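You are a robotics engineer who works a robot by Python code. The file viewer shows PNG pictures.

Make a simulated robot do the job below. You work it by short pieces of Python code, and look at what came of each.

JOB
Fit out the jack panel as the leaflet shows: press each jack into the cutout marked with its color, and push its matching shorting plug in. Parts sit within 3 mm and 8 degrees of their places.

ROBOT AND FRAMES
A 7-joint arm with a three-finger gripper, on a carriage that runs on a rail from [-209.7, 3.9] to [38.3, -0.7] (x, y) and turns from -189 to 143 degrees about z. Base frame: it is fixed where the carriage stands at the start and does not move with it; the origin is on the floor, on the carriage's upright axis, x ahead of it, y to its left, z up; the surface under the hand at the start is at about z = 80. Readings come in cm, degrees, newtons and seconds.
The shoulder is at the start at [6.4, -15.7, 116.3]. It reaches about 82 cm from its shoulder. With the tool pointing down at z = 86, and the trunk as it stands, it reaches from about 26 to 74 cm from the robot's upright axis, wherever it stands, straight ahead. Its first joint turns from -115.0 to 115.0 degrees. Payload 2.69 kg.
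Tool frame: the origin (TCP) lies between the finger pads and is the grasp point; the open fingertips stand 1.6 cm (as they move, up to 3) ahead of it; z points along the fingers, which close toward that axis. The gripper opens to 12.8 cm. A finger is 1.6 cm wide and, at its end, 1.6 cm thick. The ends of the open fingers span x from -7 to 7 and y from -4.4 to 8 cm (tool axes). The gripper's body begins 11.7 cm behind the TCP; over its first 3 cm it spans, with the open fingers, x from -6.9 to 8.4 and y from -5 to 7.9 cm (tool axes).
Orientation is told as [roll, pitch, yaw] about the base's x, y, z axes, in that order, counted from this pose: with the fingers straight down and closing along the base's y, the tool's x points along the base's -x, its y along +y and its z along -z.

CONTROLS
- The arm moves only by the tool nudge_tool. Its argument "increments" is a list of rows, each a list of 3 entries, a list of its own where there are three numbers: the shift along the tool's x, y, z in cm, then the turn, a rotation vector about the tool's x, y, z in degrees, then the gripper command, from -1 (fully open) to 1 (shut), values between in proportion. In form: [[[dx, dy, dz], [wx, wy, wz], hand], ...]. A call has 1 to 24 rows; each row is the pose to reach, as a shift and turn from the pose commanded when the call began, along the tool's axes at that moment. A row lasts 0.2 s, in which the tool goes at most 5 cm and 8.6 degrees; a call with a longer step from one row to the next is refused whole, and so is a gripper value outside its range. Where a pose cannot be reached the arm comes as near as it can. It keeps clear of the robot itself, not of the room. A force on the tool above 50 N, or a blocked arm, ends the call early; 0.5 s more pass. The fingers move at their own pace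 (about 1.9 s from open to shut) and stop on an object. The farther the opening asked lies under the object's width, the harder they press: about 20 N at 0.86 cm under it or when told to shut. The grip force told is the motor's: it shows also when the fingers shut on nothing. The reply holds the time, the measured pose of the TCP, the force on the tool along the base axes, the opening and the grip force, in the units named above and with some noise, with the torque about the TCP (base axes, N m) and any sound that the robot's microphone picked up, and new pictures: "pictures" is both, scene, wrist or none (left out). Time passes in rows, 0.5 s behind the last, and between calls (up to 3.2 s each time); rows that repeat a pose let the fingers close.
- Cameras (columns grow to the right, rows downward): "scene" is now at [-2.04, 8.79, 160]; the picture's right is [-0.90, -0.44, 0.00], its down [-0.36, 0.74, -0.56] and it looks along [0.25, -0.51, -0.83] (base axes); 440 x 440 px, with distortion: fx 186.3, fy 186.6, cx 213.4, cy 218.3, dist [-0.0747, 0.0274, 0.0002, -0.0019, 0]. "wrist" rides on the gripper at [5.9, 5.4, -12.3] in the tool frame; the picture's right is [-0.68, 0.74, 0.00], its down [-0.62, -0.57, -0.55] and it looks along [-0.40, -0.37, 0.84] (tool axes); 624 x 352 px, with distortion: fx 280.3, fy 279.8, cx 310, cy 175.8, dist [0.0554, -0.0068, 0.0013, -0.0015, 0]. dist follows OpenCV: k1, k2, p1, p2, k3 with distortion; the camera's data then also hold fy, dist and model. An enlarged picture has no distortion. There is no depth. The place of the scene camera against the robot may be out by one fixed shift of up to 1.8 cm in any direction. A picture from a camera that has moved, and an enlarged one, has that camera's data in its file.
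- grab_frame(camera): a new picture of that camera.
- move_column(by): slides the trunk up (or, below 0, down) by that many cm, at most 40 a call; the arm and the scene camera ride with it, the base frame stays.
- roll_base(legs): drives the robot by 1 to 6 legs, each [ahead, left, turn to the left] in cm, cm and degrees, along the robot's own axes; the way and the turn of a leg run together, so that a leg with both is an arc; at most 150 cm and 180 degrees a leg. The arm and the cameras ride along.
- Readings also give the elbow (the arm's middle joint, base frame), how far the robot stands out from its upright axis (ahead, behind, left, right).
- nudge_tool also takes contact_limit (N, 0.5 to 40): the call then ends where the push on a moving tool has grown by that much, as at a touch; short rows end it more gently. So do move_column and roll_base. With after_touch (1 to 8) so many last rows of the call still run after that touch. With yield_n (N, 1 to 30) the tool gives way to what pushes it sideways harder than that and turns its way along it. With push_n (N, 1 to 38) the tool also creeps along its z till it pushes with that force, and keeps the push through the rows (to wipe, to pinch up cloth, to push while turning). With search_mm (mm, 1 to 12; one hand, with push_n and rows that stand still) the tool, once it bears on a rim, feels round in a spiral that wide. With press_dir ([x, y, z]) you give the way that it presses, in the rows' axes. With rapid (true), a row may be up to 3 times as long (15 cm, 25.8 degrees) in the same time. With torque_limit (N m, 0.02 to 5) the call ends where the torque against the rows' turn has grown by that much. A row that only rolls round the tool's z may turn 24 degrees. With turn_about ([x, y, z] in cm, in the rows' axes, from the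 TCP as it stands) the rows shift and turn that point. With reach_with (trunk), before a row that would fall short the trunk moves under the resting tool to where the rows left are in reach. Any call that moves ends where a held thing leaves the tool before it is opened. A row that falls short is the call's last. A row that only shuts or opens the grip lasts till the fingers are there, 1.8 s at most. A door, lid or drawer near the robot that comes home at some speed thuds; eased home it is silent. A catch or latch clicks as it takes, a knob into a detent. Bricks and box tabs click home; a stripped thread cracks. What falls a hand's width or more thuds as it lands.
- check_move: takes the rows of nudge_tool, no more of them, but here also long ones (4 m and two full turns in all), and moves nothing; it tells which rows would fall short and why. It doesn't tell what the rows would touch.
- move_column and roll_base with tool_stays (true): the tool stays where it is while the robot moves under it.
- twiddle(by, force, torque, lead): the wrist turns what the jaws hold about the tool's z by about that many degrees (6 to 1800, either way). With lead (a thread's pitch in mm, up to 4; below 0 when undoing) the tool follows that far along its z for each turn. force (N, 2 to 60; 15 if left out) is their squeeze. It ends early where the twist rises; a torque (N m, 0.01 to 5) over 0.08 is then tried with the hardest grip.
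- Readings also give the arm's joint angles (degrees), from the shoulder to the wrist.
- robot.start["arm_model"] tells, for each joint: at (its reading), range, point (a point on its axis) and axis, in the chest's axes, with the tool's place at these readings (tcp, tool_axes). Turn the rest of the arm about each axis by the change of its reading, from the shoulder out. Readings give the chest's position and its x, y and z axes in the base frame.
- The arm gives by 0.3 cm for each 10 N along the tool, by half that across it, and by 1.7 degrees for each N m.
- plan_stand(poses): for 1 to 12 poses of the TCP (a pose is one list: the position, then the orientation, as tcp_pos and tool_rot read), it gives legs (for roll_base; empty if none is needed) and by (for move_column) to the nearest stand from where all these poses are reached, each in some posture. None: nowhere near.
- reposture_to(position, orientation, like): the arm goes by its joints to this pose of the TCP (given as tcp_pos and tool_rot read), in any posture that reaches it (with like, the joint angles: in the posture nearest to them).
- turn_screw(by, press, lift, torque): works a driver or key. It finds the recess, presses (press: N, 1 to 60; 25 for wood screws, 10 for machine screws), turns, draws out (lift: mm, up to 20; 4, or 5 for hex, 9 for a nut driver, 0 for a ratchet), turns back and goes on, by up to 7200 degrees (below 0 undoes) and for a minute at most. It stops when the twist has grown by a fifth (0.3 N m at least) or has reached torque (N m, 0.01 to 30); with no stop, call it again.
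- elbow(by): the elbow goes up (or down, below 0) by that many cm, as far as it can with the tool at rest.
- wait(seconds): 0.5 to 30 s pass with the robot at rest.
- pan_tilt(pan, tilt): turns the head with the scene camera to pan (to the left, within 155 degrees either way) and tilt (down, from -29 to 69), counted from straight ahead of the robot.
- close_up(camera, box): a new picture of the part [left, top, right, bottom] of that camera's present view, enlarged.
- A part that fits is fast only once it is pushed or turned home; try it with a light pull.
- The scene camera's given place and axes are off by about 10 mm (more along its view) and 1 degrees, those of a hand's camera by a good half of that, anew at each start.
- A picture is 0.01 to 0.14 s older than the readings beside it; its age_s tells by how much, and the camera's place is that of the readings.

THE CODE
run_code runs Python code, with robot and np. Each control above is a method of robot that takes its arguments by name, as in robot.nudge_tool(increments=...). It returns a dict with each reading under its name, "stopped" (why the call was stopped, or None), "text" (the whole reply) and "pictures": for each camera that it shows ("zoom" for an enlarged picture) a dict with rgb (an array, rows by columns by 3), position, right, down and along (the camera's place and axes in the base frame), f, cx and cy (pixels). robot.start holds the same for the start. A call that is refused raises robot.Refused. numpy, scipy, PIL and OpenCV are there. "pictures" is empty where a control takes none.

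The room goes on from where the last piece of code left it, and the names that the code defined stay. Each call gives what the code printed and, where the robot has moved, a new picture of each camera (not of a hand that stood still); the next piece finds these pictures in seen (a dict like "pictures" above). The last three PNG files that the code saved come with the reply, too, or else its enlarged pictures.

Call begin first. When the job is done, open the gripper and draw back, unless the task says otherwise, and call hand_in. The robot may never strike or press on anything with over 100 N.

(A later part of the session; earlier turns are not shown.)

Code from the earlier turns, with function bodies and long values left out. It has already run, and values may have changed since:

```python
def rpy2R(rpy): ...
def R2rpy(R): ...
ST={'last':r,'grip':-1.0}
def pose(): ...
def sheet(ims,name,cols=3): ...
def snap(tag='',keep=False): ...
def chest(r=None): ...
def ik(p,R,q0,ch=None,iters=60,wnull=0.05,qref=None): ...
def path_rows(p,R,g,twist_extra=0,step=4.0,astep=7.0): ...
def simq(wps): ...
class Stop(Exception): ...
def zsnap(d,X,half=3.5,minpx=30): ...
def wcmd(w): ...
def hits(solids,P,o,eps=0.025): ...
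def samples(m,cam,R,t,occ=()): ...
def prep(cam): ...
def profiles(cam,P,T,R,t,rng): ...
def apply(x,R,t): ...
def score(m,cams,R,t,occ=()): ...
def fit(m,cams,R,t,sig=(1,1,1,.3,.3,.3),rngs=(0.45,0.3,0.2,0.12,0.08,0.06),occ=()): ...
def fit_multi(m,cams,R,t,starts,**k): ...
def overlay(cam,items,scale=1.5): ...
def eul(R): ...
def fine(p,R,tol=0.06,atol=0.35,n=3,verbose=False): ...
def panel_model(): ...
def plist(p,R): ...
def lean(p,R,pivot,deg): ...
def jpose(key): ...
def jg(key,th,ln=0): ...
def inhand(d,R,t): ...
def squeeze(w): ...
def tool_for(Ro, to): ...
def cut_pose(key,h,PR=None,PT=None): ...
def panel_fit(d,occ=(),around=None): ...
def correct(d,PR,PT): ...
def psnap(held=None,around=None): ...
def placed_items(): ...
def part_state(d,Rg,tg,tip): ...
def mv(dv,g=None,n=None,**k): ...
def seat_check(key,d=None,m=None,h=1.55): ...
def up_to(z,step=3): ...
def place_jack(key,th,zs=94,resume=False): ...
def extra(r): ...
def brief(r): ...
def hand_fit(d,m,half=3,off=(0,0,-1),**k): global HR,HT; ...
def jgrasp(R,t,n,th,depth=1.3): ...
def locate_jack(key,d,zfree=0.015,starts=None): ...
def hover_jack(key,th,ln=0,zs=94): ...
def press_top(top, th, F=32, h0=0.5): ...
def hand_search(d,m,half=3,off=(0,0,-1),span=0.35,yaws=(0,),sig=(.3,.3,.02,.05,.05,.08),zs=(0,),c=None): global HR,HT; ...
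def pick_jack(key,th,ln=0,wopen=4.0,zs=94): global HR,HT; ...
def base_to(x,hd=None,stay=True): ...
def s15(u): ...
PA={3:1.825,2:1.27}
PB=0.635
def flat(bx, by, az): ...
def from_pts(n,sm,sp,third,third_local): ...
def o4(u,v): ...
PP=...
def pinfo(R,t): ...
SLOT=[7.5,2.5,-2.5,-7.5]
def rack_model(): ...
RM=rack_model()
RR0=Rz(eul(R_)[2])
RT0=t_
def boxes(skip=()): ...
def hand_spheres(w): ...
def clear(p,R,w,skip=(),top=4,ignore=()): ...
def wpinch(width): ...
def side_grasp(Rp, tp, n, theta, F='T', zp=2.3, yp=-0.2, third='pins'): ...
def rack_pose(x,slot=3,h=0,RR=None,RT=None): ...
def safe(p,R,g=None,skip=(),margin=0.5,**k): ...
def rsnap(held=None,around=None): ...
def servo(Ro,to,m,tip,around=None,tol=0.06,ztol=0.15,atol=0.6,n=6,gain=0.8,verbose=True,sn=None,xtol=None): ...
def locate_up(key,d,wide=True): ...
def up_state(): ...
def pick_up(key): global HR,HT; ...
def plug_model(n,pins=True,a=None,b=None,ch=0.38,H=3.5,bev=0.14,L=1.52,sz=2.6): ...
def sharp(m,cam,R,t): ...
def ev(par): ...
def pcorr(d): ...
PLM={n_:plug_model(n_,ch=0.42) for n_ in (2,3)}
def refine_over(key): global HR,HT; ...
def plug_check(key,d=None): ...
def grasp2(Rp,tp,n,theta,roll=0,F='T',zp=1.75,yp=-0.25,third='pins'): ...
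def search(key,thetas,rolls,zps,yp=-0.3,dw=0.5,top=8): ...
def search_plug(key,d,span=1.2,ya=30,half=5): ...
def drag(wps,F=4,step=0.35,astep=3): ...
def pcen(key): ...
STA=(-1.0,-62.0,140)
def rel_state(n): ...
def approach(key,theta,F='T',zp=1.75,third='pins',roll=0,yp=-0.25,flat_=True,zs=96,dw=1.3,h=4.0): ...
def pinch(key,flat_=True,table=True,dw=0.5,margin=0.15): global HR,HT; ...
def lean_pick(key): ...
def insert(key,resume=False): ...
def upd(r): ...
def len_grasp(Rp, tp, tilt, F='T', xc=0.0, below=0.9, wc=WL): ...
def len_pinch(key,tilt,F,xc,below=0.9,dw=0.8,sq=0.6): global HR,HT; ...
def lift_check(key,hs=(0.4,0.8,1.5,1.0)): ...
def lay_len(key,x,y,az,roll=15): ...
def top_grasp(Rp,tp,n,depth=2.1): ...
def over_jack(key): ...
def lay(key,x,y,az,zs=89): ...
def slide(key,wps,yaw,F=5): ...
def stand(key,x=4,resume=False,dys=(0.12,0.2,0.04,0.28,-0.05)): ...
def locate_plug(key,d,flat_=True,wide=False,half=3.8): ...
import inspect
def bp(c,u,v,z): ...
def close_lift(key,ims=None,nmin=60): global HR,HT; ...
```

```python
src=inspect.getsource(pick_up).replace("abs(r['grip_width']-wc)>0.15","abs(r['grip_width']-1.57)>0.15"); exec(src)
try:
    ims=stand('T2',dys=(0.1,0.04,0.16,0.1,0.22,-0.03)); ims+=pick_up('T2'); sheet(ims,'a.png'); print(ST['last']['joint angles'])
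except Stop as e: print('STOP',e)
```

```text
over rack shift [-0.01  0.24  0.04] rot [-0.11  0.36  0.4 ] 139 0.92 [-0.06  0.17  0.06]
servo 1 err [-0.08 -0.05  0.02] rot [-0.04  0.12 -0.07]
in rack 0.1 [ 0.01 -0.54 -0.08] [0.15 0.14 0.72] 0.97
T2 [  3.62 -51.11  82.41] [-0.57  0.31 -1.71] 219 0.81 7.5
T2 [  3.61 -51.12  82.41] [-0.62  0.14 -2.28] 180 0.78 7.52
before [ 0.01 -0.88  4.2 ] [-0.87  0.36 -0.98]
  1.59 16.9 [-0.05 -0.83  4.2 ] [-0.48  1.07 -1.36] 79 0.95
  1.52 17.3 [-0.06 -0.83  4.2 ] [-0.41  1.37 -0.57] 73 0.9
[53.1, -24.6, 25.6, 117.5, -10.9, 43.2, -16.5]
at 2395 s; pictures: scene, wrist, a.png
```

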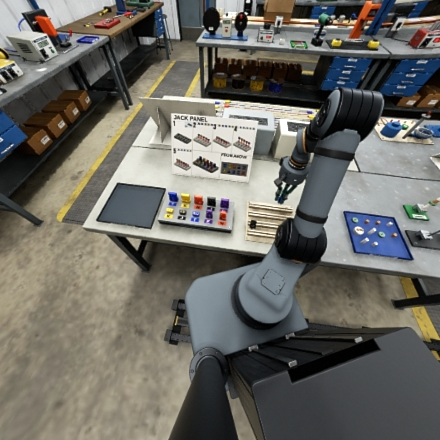

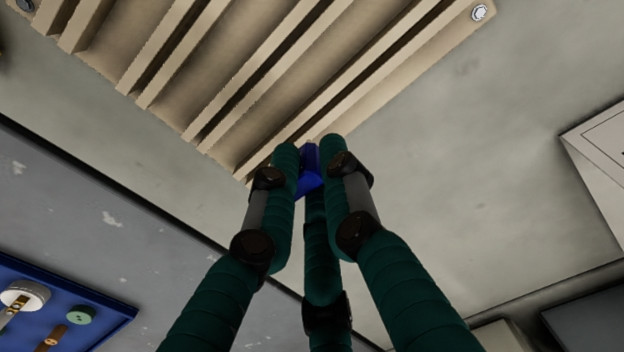

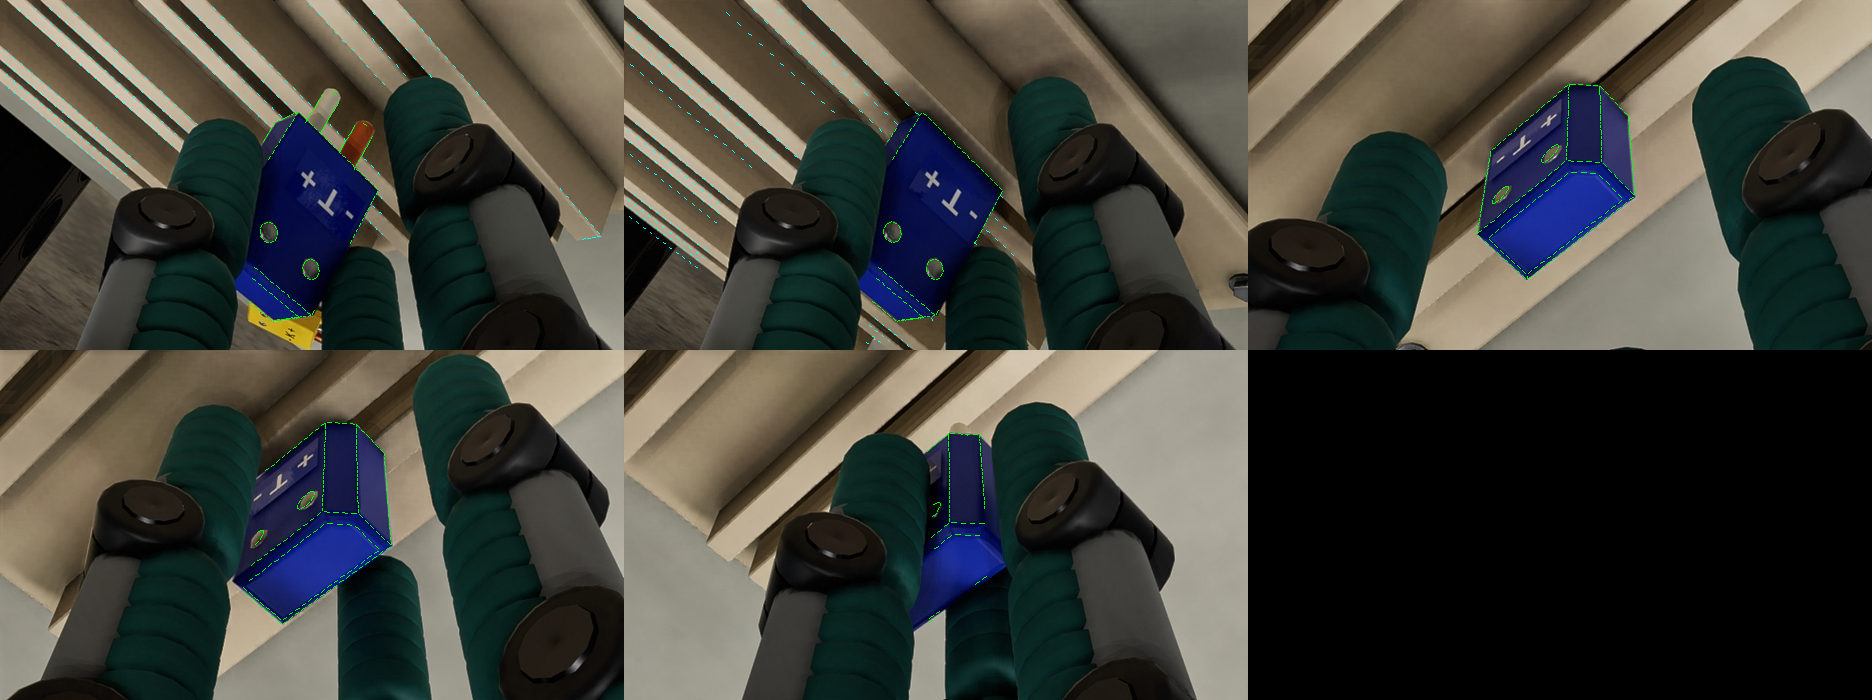

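```python
try:
    ims=insert('T2'); sheet(ims,'a.png'); print(ST['last']['joint angles'])
except Stop as e: print('STOP',e)
```

```text
lifted 1.57 [-0.06 -0.82  4.2 ] [-0.49  1.08 -0.99] 78 0.79
over jack 1.57 [-0.07 -0.82  4.2 ] [-0.57  0.96 -0.9 ] 77 0.87 [ 0.01  0.02 -0.03]
in hand [-0.02 -0.8   4.14] [-0.48  0.91 -1.55] {'n': 79, 'inl': 0.86, 'sd': array([0.03, 0.01, 0.04, 0.27, 0.51, 0.96])}
jack [-0.01  0.01 -0.  ] [ 0.    0.01 -0.98] 125 0.92
servo 3 err [ 0.03  0.03 -0.07] rot [-0.35  0.04  0.48]
 first push [-0.   -0.04 -0.45] [ 0.61  0.   -0.48] [0.29, 2.18, 3.22] False
   ## 2424.3 heard: snap
 second push [ 0.03 -0.03  0.05] [ 0.16 -0.09 -0.37] [-2.04, 1.03, 2.85] True
t 2434.7 pos [41.27, -40.16, 91.83] rot [-0.1, -0.5, -60.9] F [0.5, -0.5, 4.2] T [-0.03, 0.0, -0.01] w 0.3 0.0 stop stopped in row 17: the force on the tool changed by as much as was ask
T2 plug offset [0.   0.01 0.07] [ 0.07  0.28 -0.71] 207 0.82
[13.9, -42.8, 15.8, 122.8, -12.7, 47.8, 9.0]
at 2437 s; pictures: scene, wrist, a.png
```

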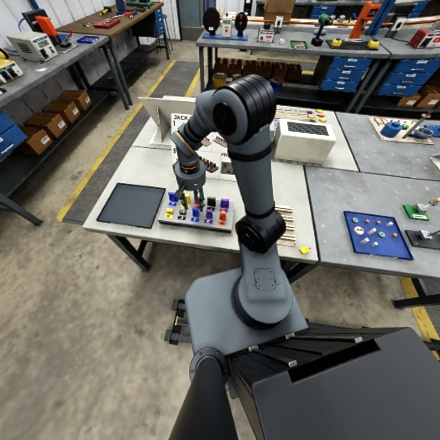

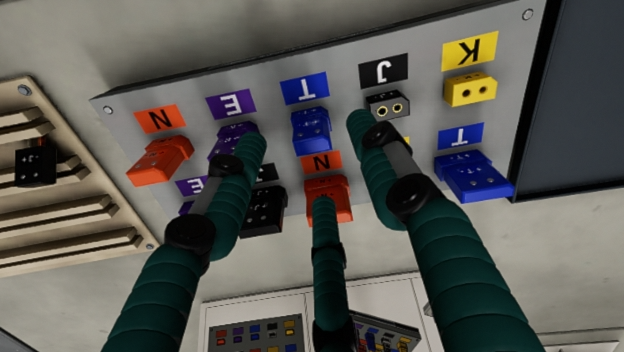

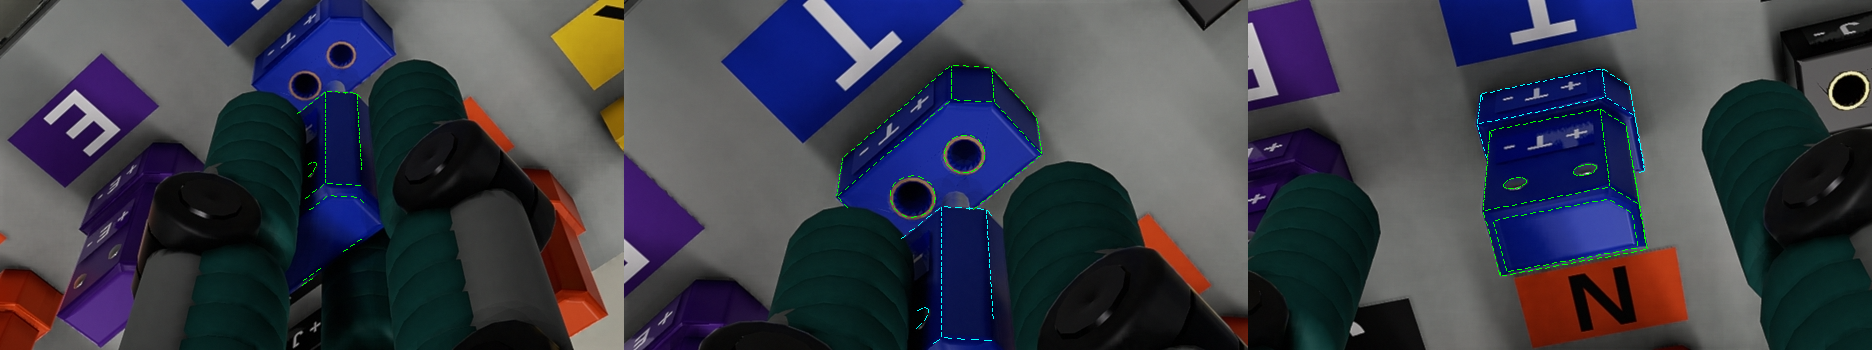

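```python
try:
    ST['key']='J2'; up_to(98); safe([16,-46,98],rpy2R([0,0,-60]),g=wcmd(7)); base_to(-2)
    cc,az=pcen('J2'); cs=[]
    for yaw in (-90,-5):
        R=rpy2R([0,0,yaw]); safe([cc[0],cc[1],96],R,g=wcmd(7)); safe([cc[0],cc[1],91],R); print(ST['last']['joint angles'])
        d=rsnap(); print(d['corr']); c=zsnap(d,cc,4.2); cs.append(c); up_to(94)
    R1,t1,info=fit(PLM[2],cs,*PP['J2'],sig=(.3,.3,.2,.1,.1,.1),rngs=(.4,.3,.2,.12,.07),occ=[(RM,RR0,RT0)]); print(pinfo(R1,t1),info)
    sheet([overlay(c,[(PLM[2],R1,t1),(RM,RR0,RT0)],1) for c in cs],'a.png')
except Stop as e: print('STOP',e)
```

```text
base [-2.58, -0.07, -68.4] [23.5, -35.7, 12.6, 116.6, -16.4, 59.6, -11.6] [15.95, -46.14, 97.84] None
[18.3, -34.3, 12.6, 138.8, -8.1, 33.2, 29.0]
[-0.02 -0.05  0.03]
[27.7, -48.4, 15.4, 134.9, -8.3, 34.3, -51.7]
[-0.17 -0.11  0.1 ]
c [ 15.34 -40.02  82.68] az -93.5 el 41.5 roll -1.9 {'n': 435, 'inl': 0.71, 'sd': array([0.01, 0.01, 0.02, 0.42, 0.46, 0.46])}
at 2453 s; pictures: scene, wrist, a.png
```

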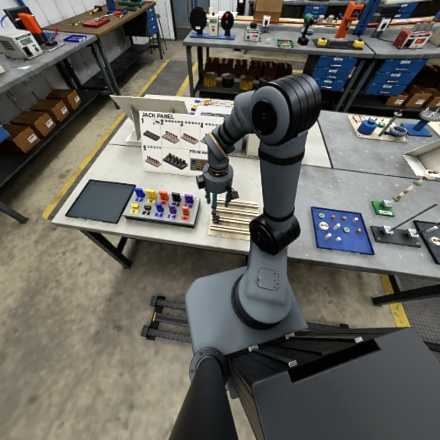

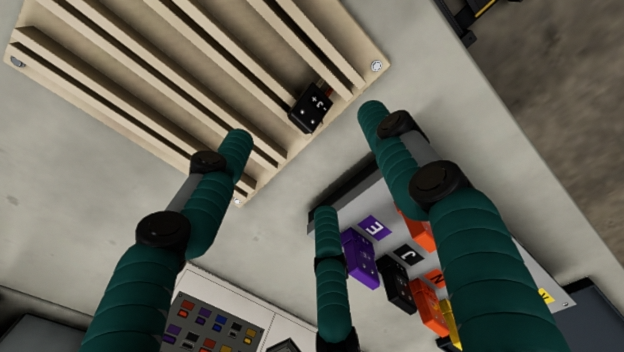

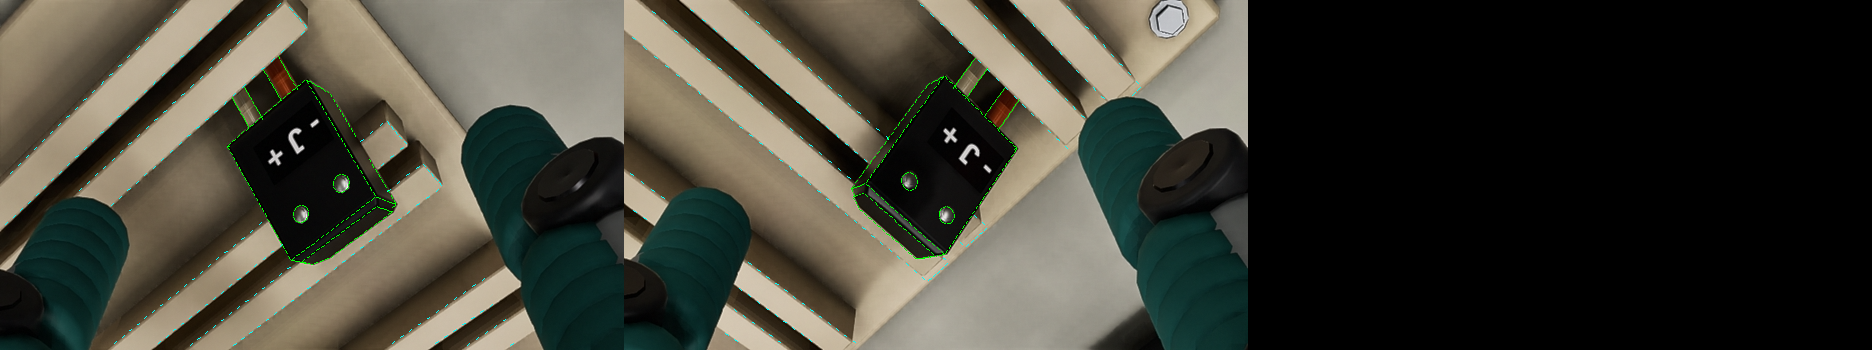

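```python
try:
    for yaw in (-180,):
        R=rpy2R([0,0,yaw]); safe([cc[0],cc[1],96],R,g=wcmd(7)); safe([cc[0],cc[1],90.5],R); print(ST['last']['joint angles'])
        d=rsnap(); print(d['corr']); c=zsnap(d,cc,4.2); cs.append(c); up_to(94)
    R1,t1,info=fit(PLM[2],cs,R1,t1,sig=(.3,.3,.2,.1,.1,.1),rngs=(.3,.2,.12,.07),occ=[(RM,RR0,RT0)]); print(pinfo(R1,t1),info)
    sheet([overlay(c,[(PLM[2],R1,t1),(RM,RR0,RT0)],1) for c in cs],'a.png')
    for Rj,tj in [(R1,t1),PP['J2']]:
        edge=RT0+RR0@[-2.2,SLOT[1]+1.105,0]; print(edge,Rj.T@(edge-tj),PB,'pin tip',tj-Rj[:,2]*1.52)
except Stop as e: print('STOP',e)
```

```text
[3.4, -10.7, 11.1, 143.3, -8.0, 29.8, 111.9]
[-0.04 -0.02  0.12]
c [ 15.34 -40.    82.71] az -93.4 el 42.6 roll -2.4 {'n': 543, 'inl': 0.74, 'sd': array([0.01, 0.01, 0.01, 0.31, 0.36, 0.36])}
[ 15.31 -40.18  82.41] [0.04 0.34 1.68] 0.635 pin tip [ 15.49 -37.59  80.5 ]
[ 15.31 -40.18  82.41] [0.14 0.61 1.58] 0.635 pin tip [ 15.61 -37.49  80.77]
at 2461 s; pictures: scene, wrist, a.png
```

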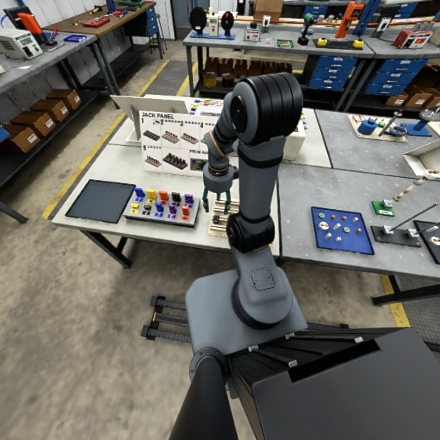

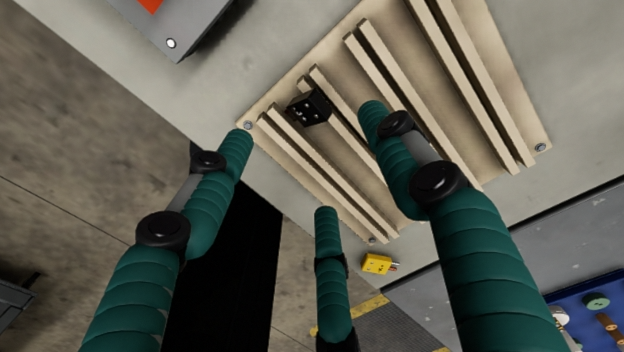

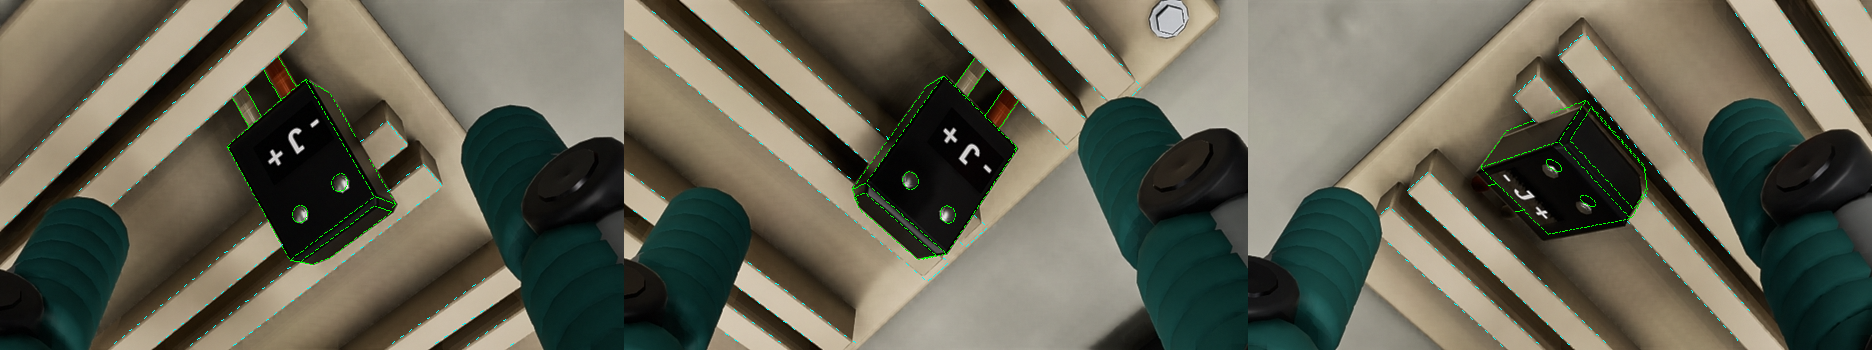

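```python
res=[]
for dz in (0,0.15):
    R2,t2,info=fit(PLM[2],cs,PP['J2'][0],PP['J2'][1]+[0,0,dz],sig=(.3,.3,.2,.1,.1,.1),rngs=(.2,.12,.07),occ=[(RM,RR0,RT0)]); edge=RT0+RR0@[-2.2,SLOT[1]+1.105,0]
    print(pinfo(R2,t2),info,R2.T@(edge-t2),t2-R2[:,2]*1.52,score(PLM[2],cs,R2,t2,[(RM,RR0,RT0)])); res.append((R2,t2))
print(score(PLM[2],cs,R1,t1,[(RM,RR0,RT0)]))
sheet([overlay(c,[(PLM[2],*res[0])],1) for c in cs]+[overlay(c,[(PLM[2],*res[1])],1) for c in cs],'a.png')
```

```text
c [ 15.44 -39.92  83.05] az -93.3 el 42.7 roll -1.0 {'n': 546, 'inl': 0.76, 'sd': array([0.01, 0.01, 0.01, 0.28, 0.33, 0.31])} [0.13 0.65 1.51] [ 15.58 -37.52  80.84] 6.773253123683258
c [ 15.44 -39.92  83.06] az -93.3 el 42.7 roll -1.1 {'n': 551, 'inl': 0.75, 'sd': array([0.01, 0.01, 0.01, 0.29, 0.33, 0.3 ])} [0.13 0.66 1.51] [ 15.58 -37.52  80.84] 6.780307749178272
6.66649148309223
at 2461 s; pictures: a.png
```

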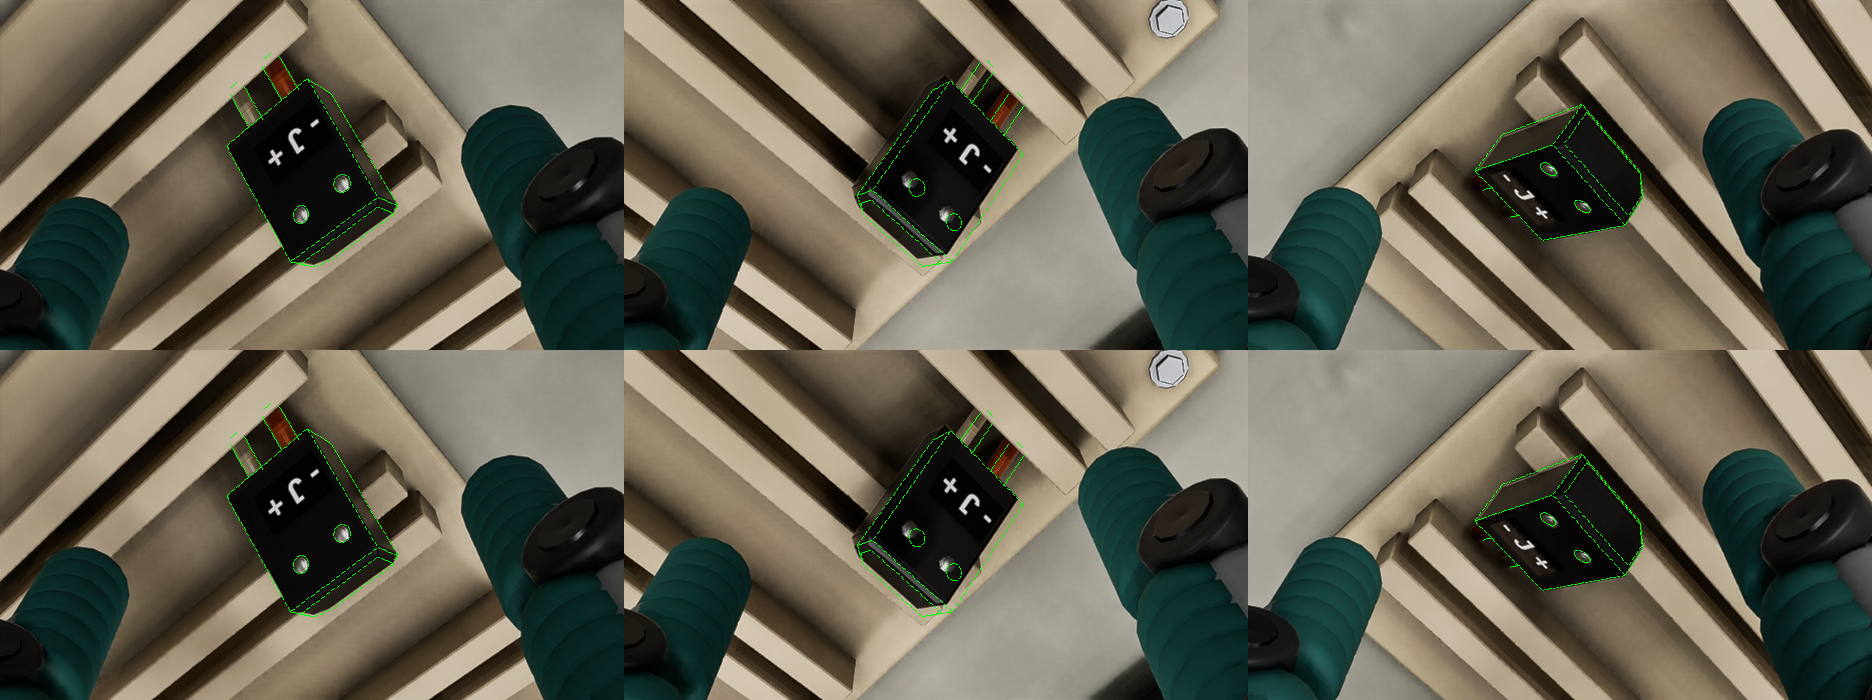

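```python
PP['J2']=res[0]
for th in (55,50):
  for zp,yp in [(2.3,-0.1),(2.3,-0.3),(2.5,-0.1),(2.5,-0.2)]:
    p,R=grasp2(*PP['J2'],2,th,0,'T',zp,yp,'pins'); print(th,zp,yp,p,R2rpy(R),clear(p,R,wpinch(2*PA[2])+0.7,['J2'],4))
p,R=grasp2(*PP['J2'],2,55,0,'T',2.4,-0.15,'pins'); print(ik(p,R,np.array([27.7,-48.4,15.4,134.9,-8.3,34.3,-51.7]),qref=[27.7,-48.4,15.4,134.9,-8.3,34.3,-51.7]))
```

```text
55 2.3 -0.1 [ 15.41 -39.54  85.84] [12.28 -1.04 -2.34] [(0.17, 'rail', 'Atip'), (0.76, 'rail', 'Atip'), (1.1, 'rail', 'Ttip'), (1.13, 'rail', 'Ttip')]
55 2.3 -0.3 [ 15.41 -39.4   85.98] [12.28 -1.04 -2.34] [(0.32, 'rail', 'Atip'), (0.96, 'rail', 'Atip'), (1.25, 'rail', 'Ttip'), (1.26, 'rail', 'Ttip')]
55 2.5 -0.1 [ 15.4  -39.69  85.97] [12.28 -1.04 -2.34] [(0.3, 'rail', 'Atip'), (0.74, 'rail', 'Atip'), (1.22, 'rail', 'Ttip'), (1.3, 'rail', 'Ttip')]
55 2.5 -0.2 [ 15.4  -39.62  86.05] [12.28 -1.04 -2.34] [(0.38, 'rail', 'Atip'), (0.84, 'rail', 'Atip'), (1.3, 'rail', 'Ttip'), (1.35, 'rail', 'Ttip')]
50 2.3 -0.1 [ 15.42 -39.34  85.77] [ 7.28 -1.04 -2.34] [(0.18, 'rail', 'Atip'), (0.77, 'rail', 'Atip'), (0.77, 'rail', 'Ttip'), (0.79, 'rail', 'Ttip')]
50 2.3 -0.3 [ 15.42 -39.2   85.91] [ 7.28 -1.04 -2.34] [(0.33, 'rail', 'Atip'), (0.91, 'rail', 'Ttip'), (0.94, 'rail', 'Ttip'), (0.96, 'rail', 'Atip')]
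50 2.5 -0.1 [ 15.41 -39.49  85.9 ] [ 7.28 -1.04 -2.34] [(0.32, 'rail', 'Atip'), (0.75, 'rail', 'Atip'), (0.89, 'rail', 'Ttip'), (0.96, 'rail', 'Ttip')]
50 2.5 -0.2 [ 15.41 -39.42  85.98] [ 7.28 -1.04 -2.34] [(0.39, 'rail', 'Atip'), (0.85, 'rail', 'Atip'), (0.96, 'rail', 'Ttip'), (1.01, 'rail', 'Ttip')]
(array([ 29.57, -42.58,  30.23, 127.35,   5.61,  37.82, -76.43]), np.float64(1.5987211554602254e-14), np.float64(1.0311782484565471e-14))
at 2461 s; pictures: none, as the robot has not moved
```

```python
try:
    ims=[approach('J2',55,'T',zp=2.4,third='pins',yp=-0.1,flat_=False)]; sheet(ims,'a.png'); print(ST['last']['joint angles'])
except Stop as e: print('STOP',e)
```

```text
J2 c [ 15.43 -39.83  83.03] az -94.1 el 42.6 roll -1.5 196 0.76 7.89
[31.7, -45.1, 23.9, 124.9, 0.1, 47.6, -75.2]
at 2471 s; pictures: scene, wrist, a.png
```

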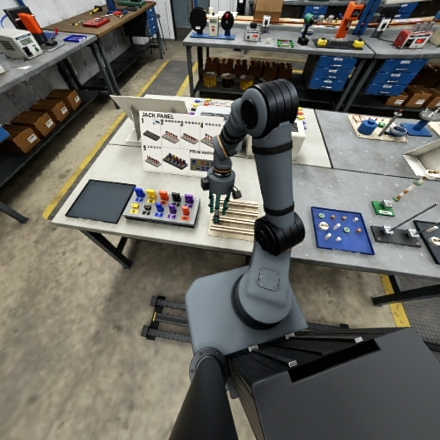

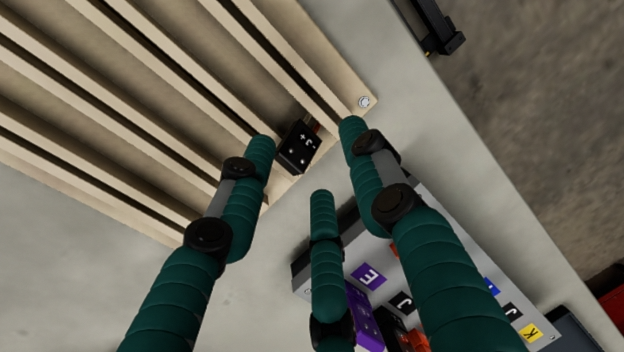

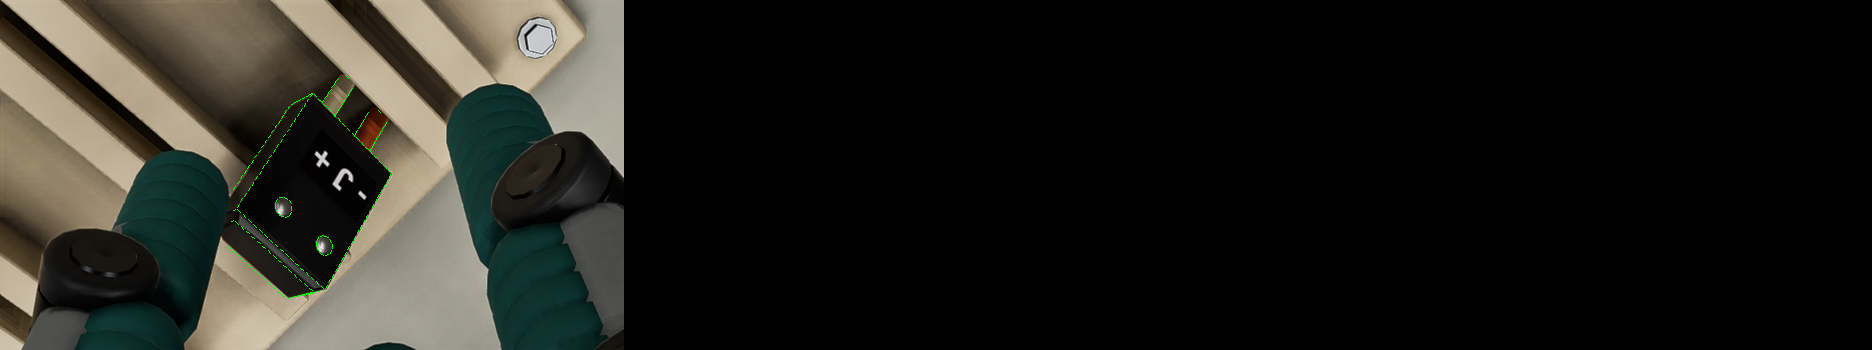

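```python
try:
    ims=pinch('J2',flat_=False,table=False,dw=0.6); sheet(ims,'a.png'); print(ST['last']['joint angles'])
except Stop as e: print('STOP',e)
```

```text
J2 c [ 15.43 -39.92  83.  ] az -93.7 el 41.9 roll -2.0 191 0.86 7.89
over plan [-0.03 -0.02  0.03] False
J2 c [ 15.46 -39.87  82.98] az -94.0 el 41.9 roll -2.1 191 0.84 7.72
before shift [-0.06 -0.   -0.08] rot [0.11 0.15 0.12]
grip 3.0 20.0
3.0 20.2 shift [-0.05 -0.02 -0.12] rot [0.38 0.46 0.59] 136 0.9
[31.9, -44.6, 26.2, 124.4, 2.5, 46.4, -77.9]
at 2493 s; pictures: scene, wrist, a.png
```

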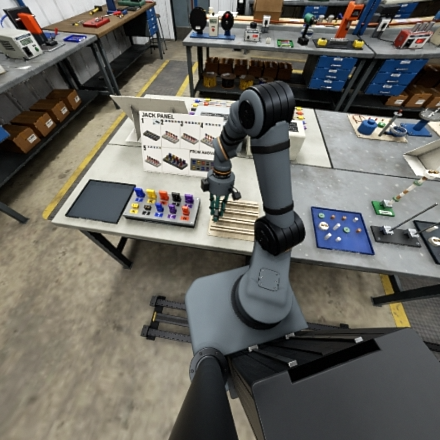

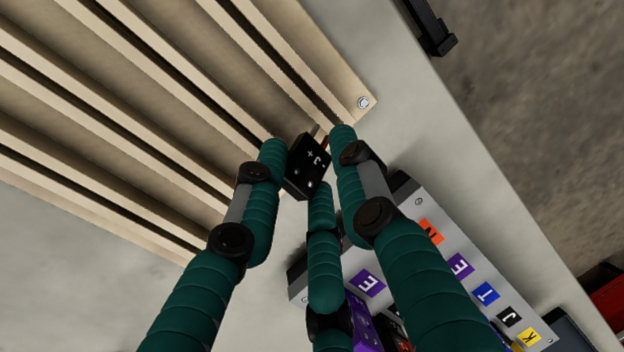

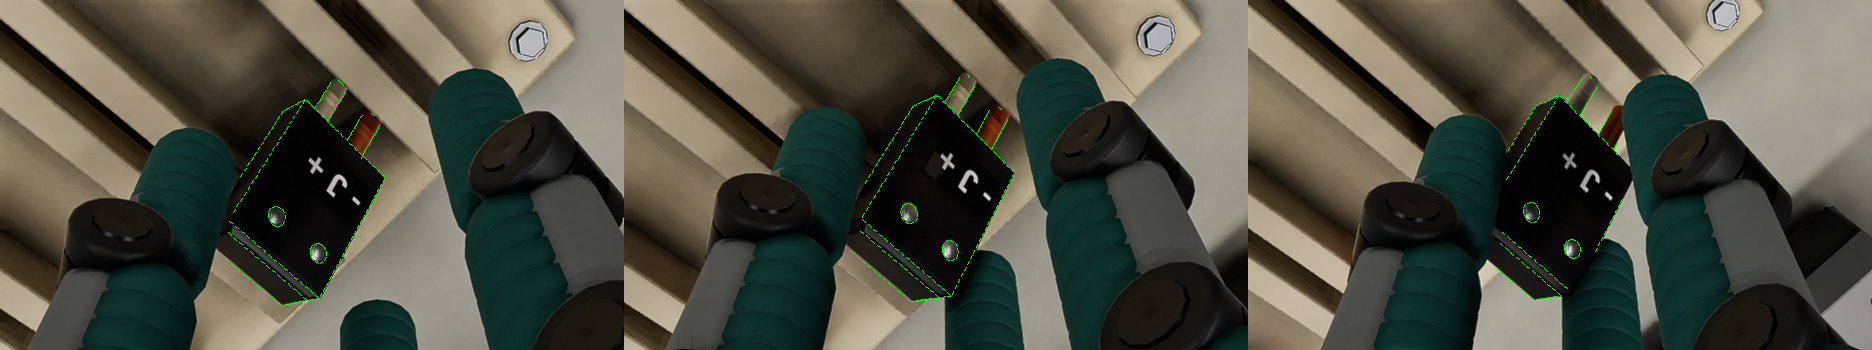

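```python
p,R=tool_for(*rack_pose(4,3,0)); print(p,R2rpy(R)); q0=np.array(ST['last']['joint angles'],float)
print(simq(path_rows(p+[0,0,4],R,ST['grip'],0)[0]))
c0,A0=chest()
for bx in (-2.6,6,14,22): print(bx,ik(p,R,q0,ch=(np.array([bx,c0[1],c0[2]]),A0),qref=q0,iters=100))
```

```text
[  3.76 -53.33  86.01] [-34.62   0.46 178.31]
(array([  37.2 ,  -24.1 ,   61.35,   57.6 ,  -32.82,  117.19, -169.  ]), np.float64(131.63395493587646))
-2.6 (array([  36.74,  -23.87,   65.77,   57.97,  -29.13,  109.94, -169.  ]), np.float64(0.056411264491793074), np.float64(128.0248650404966))
6 (array([  42.19,  -20.92,   65.4 ,   58.82,  -33.92,  109.94, -169.  ]), np.float64(0.0643596121104682), np.float64(134.99597277004105))
14 (array([  45.35,  -15.88,   67.53,   53.96,  -40.76,  113.73, -169.  ]), np.float64(0.08796292868339037), np.float64(143.88216703803124))
22 (array([ 43.15,  -3.98,  73.89,  39.5 , -52.31, 124.7 ,  31.47]), np.float64(1.123054111247532e-13), np.float64(1.8139620965678296e-13))
at 2493 s; pictures: none, as the robot has not moved
```

```python
wps,tw=path_rows(p+[0,0,7],R,ST['grip'],0); print(tw,simq(wps))
w2,_=path_rows(p+[0,0,7],R,ST['grip'],-360*np.sign(tw)); print(simq(w2))
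q1=simq(w2)[0]; print(ik(p,R,q1,qref=q1))
```

```text
-179.65555845142637 (array([  36.09,  -22.66,   58.19,   56.9 ,  -36.33,  123.13, -169.  ]), np.float64(134.91075372916617))
(array([ 13.97,   6.47,  55.93,  61.49, -38.79, 119.95,  51.56]), np.float64(6.598838536187263e-14))
(array([ 12.88,   7.91,  63.61,  62.95, -32.05, 106.72,  57.91]), np.float64(2.647084620979397e-14), np.float64(5.9843945569709e-14))
at 2493 s; pictures: none, as the robot has not moved
```

```python
try:
    up_to(92,1.2); safe([8,-48,92],rpy2R([0,0,-90]),skip=['J2'],step=1.5,astep=4)
    ims=stand('J2',dys=(0.1,0.04,0.16,0.1,0.22,-0.03)); sheet(ims,'a.png'); ims+=pick_up('J2'); sheet(ims,'a.png'); print(ST['last']['joint angles'])
except Stop as e: print('STOP',e)
```

```text
over rack shift [-0.06 -0.01 -0.14] rot [0.02 0.43 0.87] 135 0.96 [-0.07  0.14  0.04]
servo 1 err [ 0.08  0.   -0.02] rot [ 0.4  -0.08 -0.54]
in rack 0.1 [-0.08  0.1  -0.06] [-0.14  0.38  0.89] 0.97
J2 [  3.75 -51.21  82.41] [-0.55  0.4  -1.69] 217 0.78 7.69
J2 [  3.73 -51.2   82.41] [-0.81  0.41 -2.14] 183 0.75 7.58
J2 [  3.74 -51.21  82.41] [-0.77  0.38 -2.14] 179 0.76 7.57
J2 [  3.72 -51.2   82.41] [-0.82  0.38 -2.24] 183 0.77 7.6
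before [-0.02 -0.82  4.23] [-0.94  0.35 -0.61]
  1.55 17.6 [-0.05 -0.8   4.22] [-0.1   1.45 -0.29] 72 0.83
  1.55 17.9 [-0.06 -0.79  4.22] [-0.16  1.46  0.12] 72 0.86
[31.8, -24.2, 23.5, 120.8, -10.7, 41.6, 4.9]
at 2552 s; pictures: scene, wrist, a.png
```

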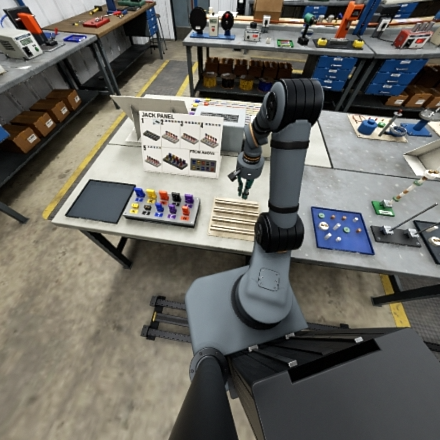

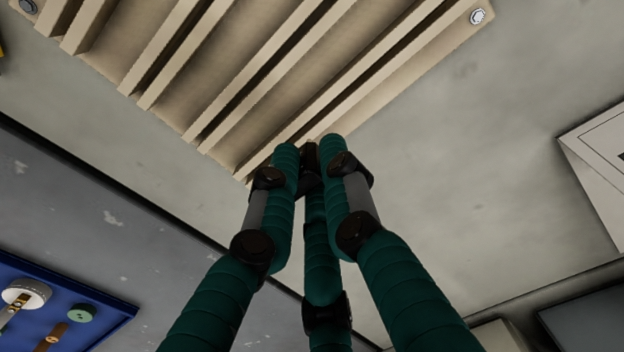

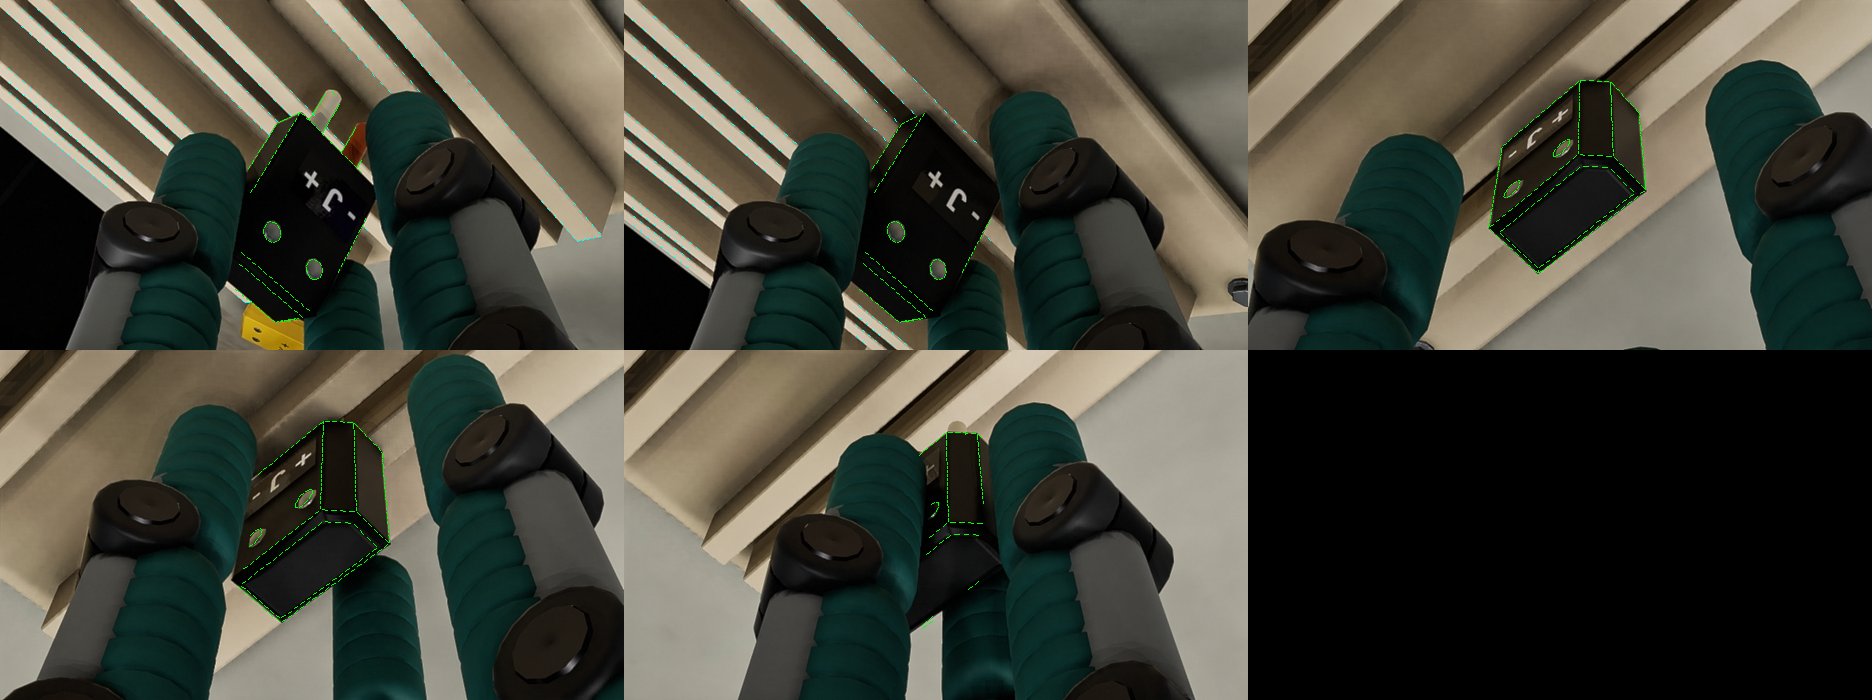

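```python
try:
    up_to(92.5,1.0); base_to(16); print(ST['last']['grip_width'],ST['last']['grip_force'])
    ims=insert('J2'); sheet(ims,'a.png'); print(ST['last']['joint angles'])
except Stop as e: print('STOP',e)
```

```text
base [15.81, -0.43, -68.1] [49.8, -16.8, 22.4, 116.5, -12.6, 48.0, -22.2] [4.38, -51.23, 92.55] None
1.54 17.5
lifted 1.55 [-0.07 -0.78  4.22] [-0.36  1.4   0.26] 70 0.83
over jack 1.55 [-0.08 -0.78  4.22] [-0.54  1.3  -0.03] 68 0.79 [ 0.04  0.02 -0.05]
in hand [-0.02 -0.77  4.18] [-0.48  1.31 -1.25] {'n': 66, 'inl': 0.73, 'sd': array([0.03, 0.01, 0.04, 0.28, 0.56, 1.08])}
jack [ 0.01  0.01 -0.  ] [ 0.    0.01 -0.95] 130 0.95
servo 4 err [ 0.04 -0.03 -0.04] rot [ 0.06 -0.43  0.21]
 first push [-0.02 -0.03 -0.54] [-0.01  0.65 -0.16] [-1.92, 0.09, 3.23] False
   ## 2589.2 heard: snap
 second push [ 0.   -0.03  0.05] [-0.25  0.58 -0.18] [-0.84, 1.04, 18.07] False
t 2600.7 pos [47.27, -40.35, 91.71] rot [0.2, -0.2, -61.0] F [0.8, 0.2, 4.1] T [-0.03, 0.02, 0.0] w 0.28 0.1 stop stopped in row 18: the force on the tool changed by as much as was ask
J2 plug offset [0.02 0.01 0.02] [ 0.05  0.14 -0.79] 195 0.8
[2.2, -30.8, 18.3, 118.6, -12.9, 50.0, 8.2]
at 2603 s; pictures: scene, wrist, a.png
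```

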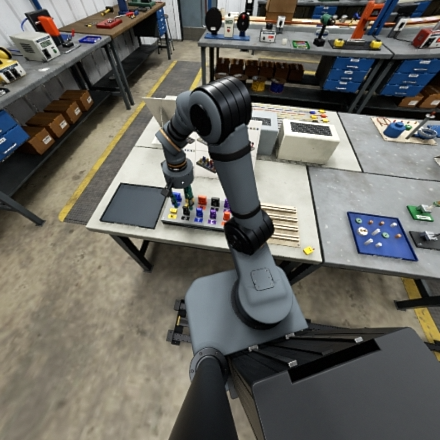

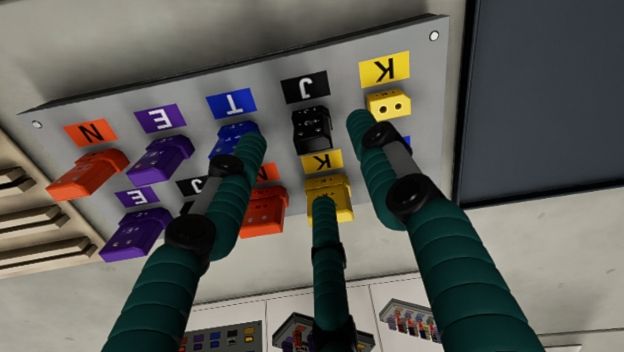

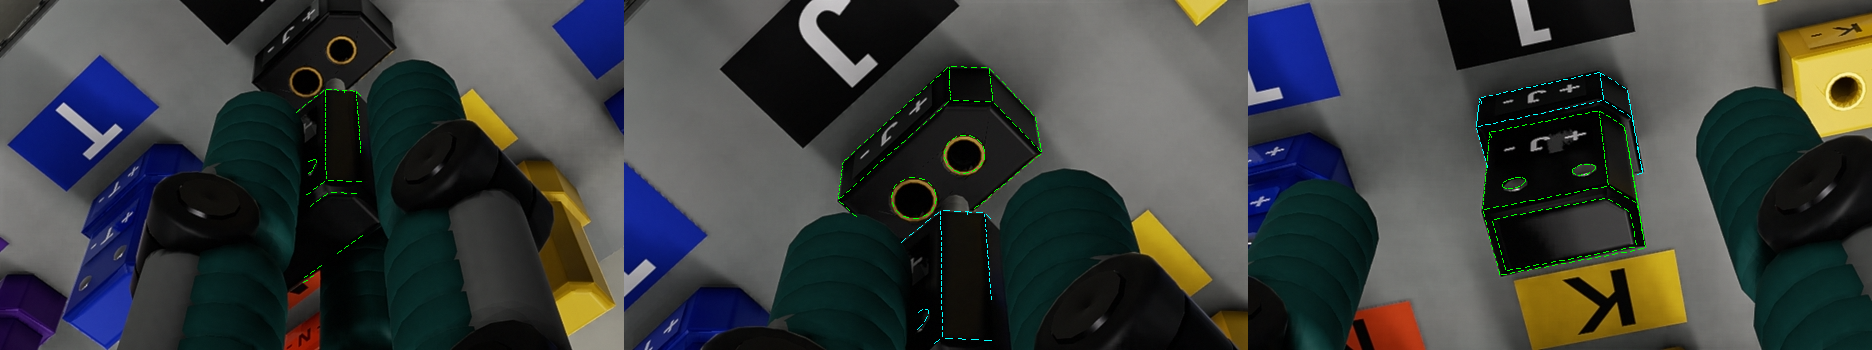

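```python
try:
    ST['key']='K2'; up_to(99); safe([2,-48,99],rpy2R([0,0,-90]),g=wcmd(6)); base_to(-29)
    cc,az=pcen('K2'); R=rpy2R([0,0,-56]); safe([cc[0],cc[1],96],R); safe([cc[0],cc[1],90],R)
    print(ST['last']['joint angles'])
    d=snap(); ims=[search_plug('K2',d,1.0,20)[2]]; sheet(ims,'a.png')
    for zp in (1.75,1.4,2.1):
        for F in 'TAB':
            p,R=grasp2(*PP['K2'],2,0,0,F,zp,-0.25,'back'); print(zp,F,p,R2rpy(R),clear(p,R,wpinch(2*PA[2])+0.9,['K2'],3))
except Stop as e: print('STOP',e)
```

```text
base [-29.98, 0.39, -68.3] [1.0, -18.6, 23.6, 95.0, -20.4, 72.4, 19.3] [1.15, -48.25, 99.37] None
[15.3, -54.2, 11.2, 145.3, -7.5, 27.5, 20.5]
K2 c [ -7.17 -31.26  80.7 ] az 33.2 el 0.0 roll 0.0 224 0.88 7.7
1.75 T [ -6.17 -30.6   83.09] [  0.     0.   -56.84] [(0.05, 'table', 'tips'), (0.86, 'plate', 'Btip'), (1.75, 'rail', 'Bkn')]
1.75 A [ -6.17 -30.6   83.09] [   0.      0.   -176.84] [(0.05, 'table', 'tips'), (0.86, 'plate', 'Ttip'), (1.75, 'rail', 'Tkn')]
1.75 B [ -6.17 -30.6   83.09] [ 0.    0.   63.16] [(0.05, 'table', 'tips'), (0.86, 'plate', 'Atip'), (1.75, 'rail', 'Akn')]
1.4 T [ -6.46 -30.8   83.09] [  0.     0.   -56.84] [(0.05, 'table', 'tips'), (1.14, 'plate', 'Btip'), (1.97, 'rail', 'Bkn')]
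1.4 A [ -6.46 -30.8   83.09] [   0.      0.   -176.84] [(0.05, 'table', 'tips'), (1.14, 'plate', 'Ttip'), (1.97, 'rail', 'Tkn')]
1.4 B [ -6.46 -30.8   83.09] [ 0.    0.   63.16] [(0.05, 'table', 'tips'), (1.14, 'plate', 'Atip'), (1.97, 'rail', 'Akn')]
2.1 T [ -5.87 -30.41  83.09] [  0.     0.   -56.84] [(0.05, 'table', 'tips'), (0.57, 'plate', 'Btip'), (1.56, 'rail', 'Bkn')]
2.1 A [ -5.87 -30.41  83.09] [   0.      0.   -176.84] [(0.05, 'table', 'tips'), (0.57, 'plate', 'Ttip'), (1.56, 'rail', 'Tkn')]
2.1 B [ -5.87 -30.41  83.09] [ 0.    0.   63.16] [(0.05, 'table', 'tips'), (0.57, 'plate', 'Atip'), (1.56, 'rail', 'Akn')]
at 2620 s; pictures: scene, wrist, a.png
```

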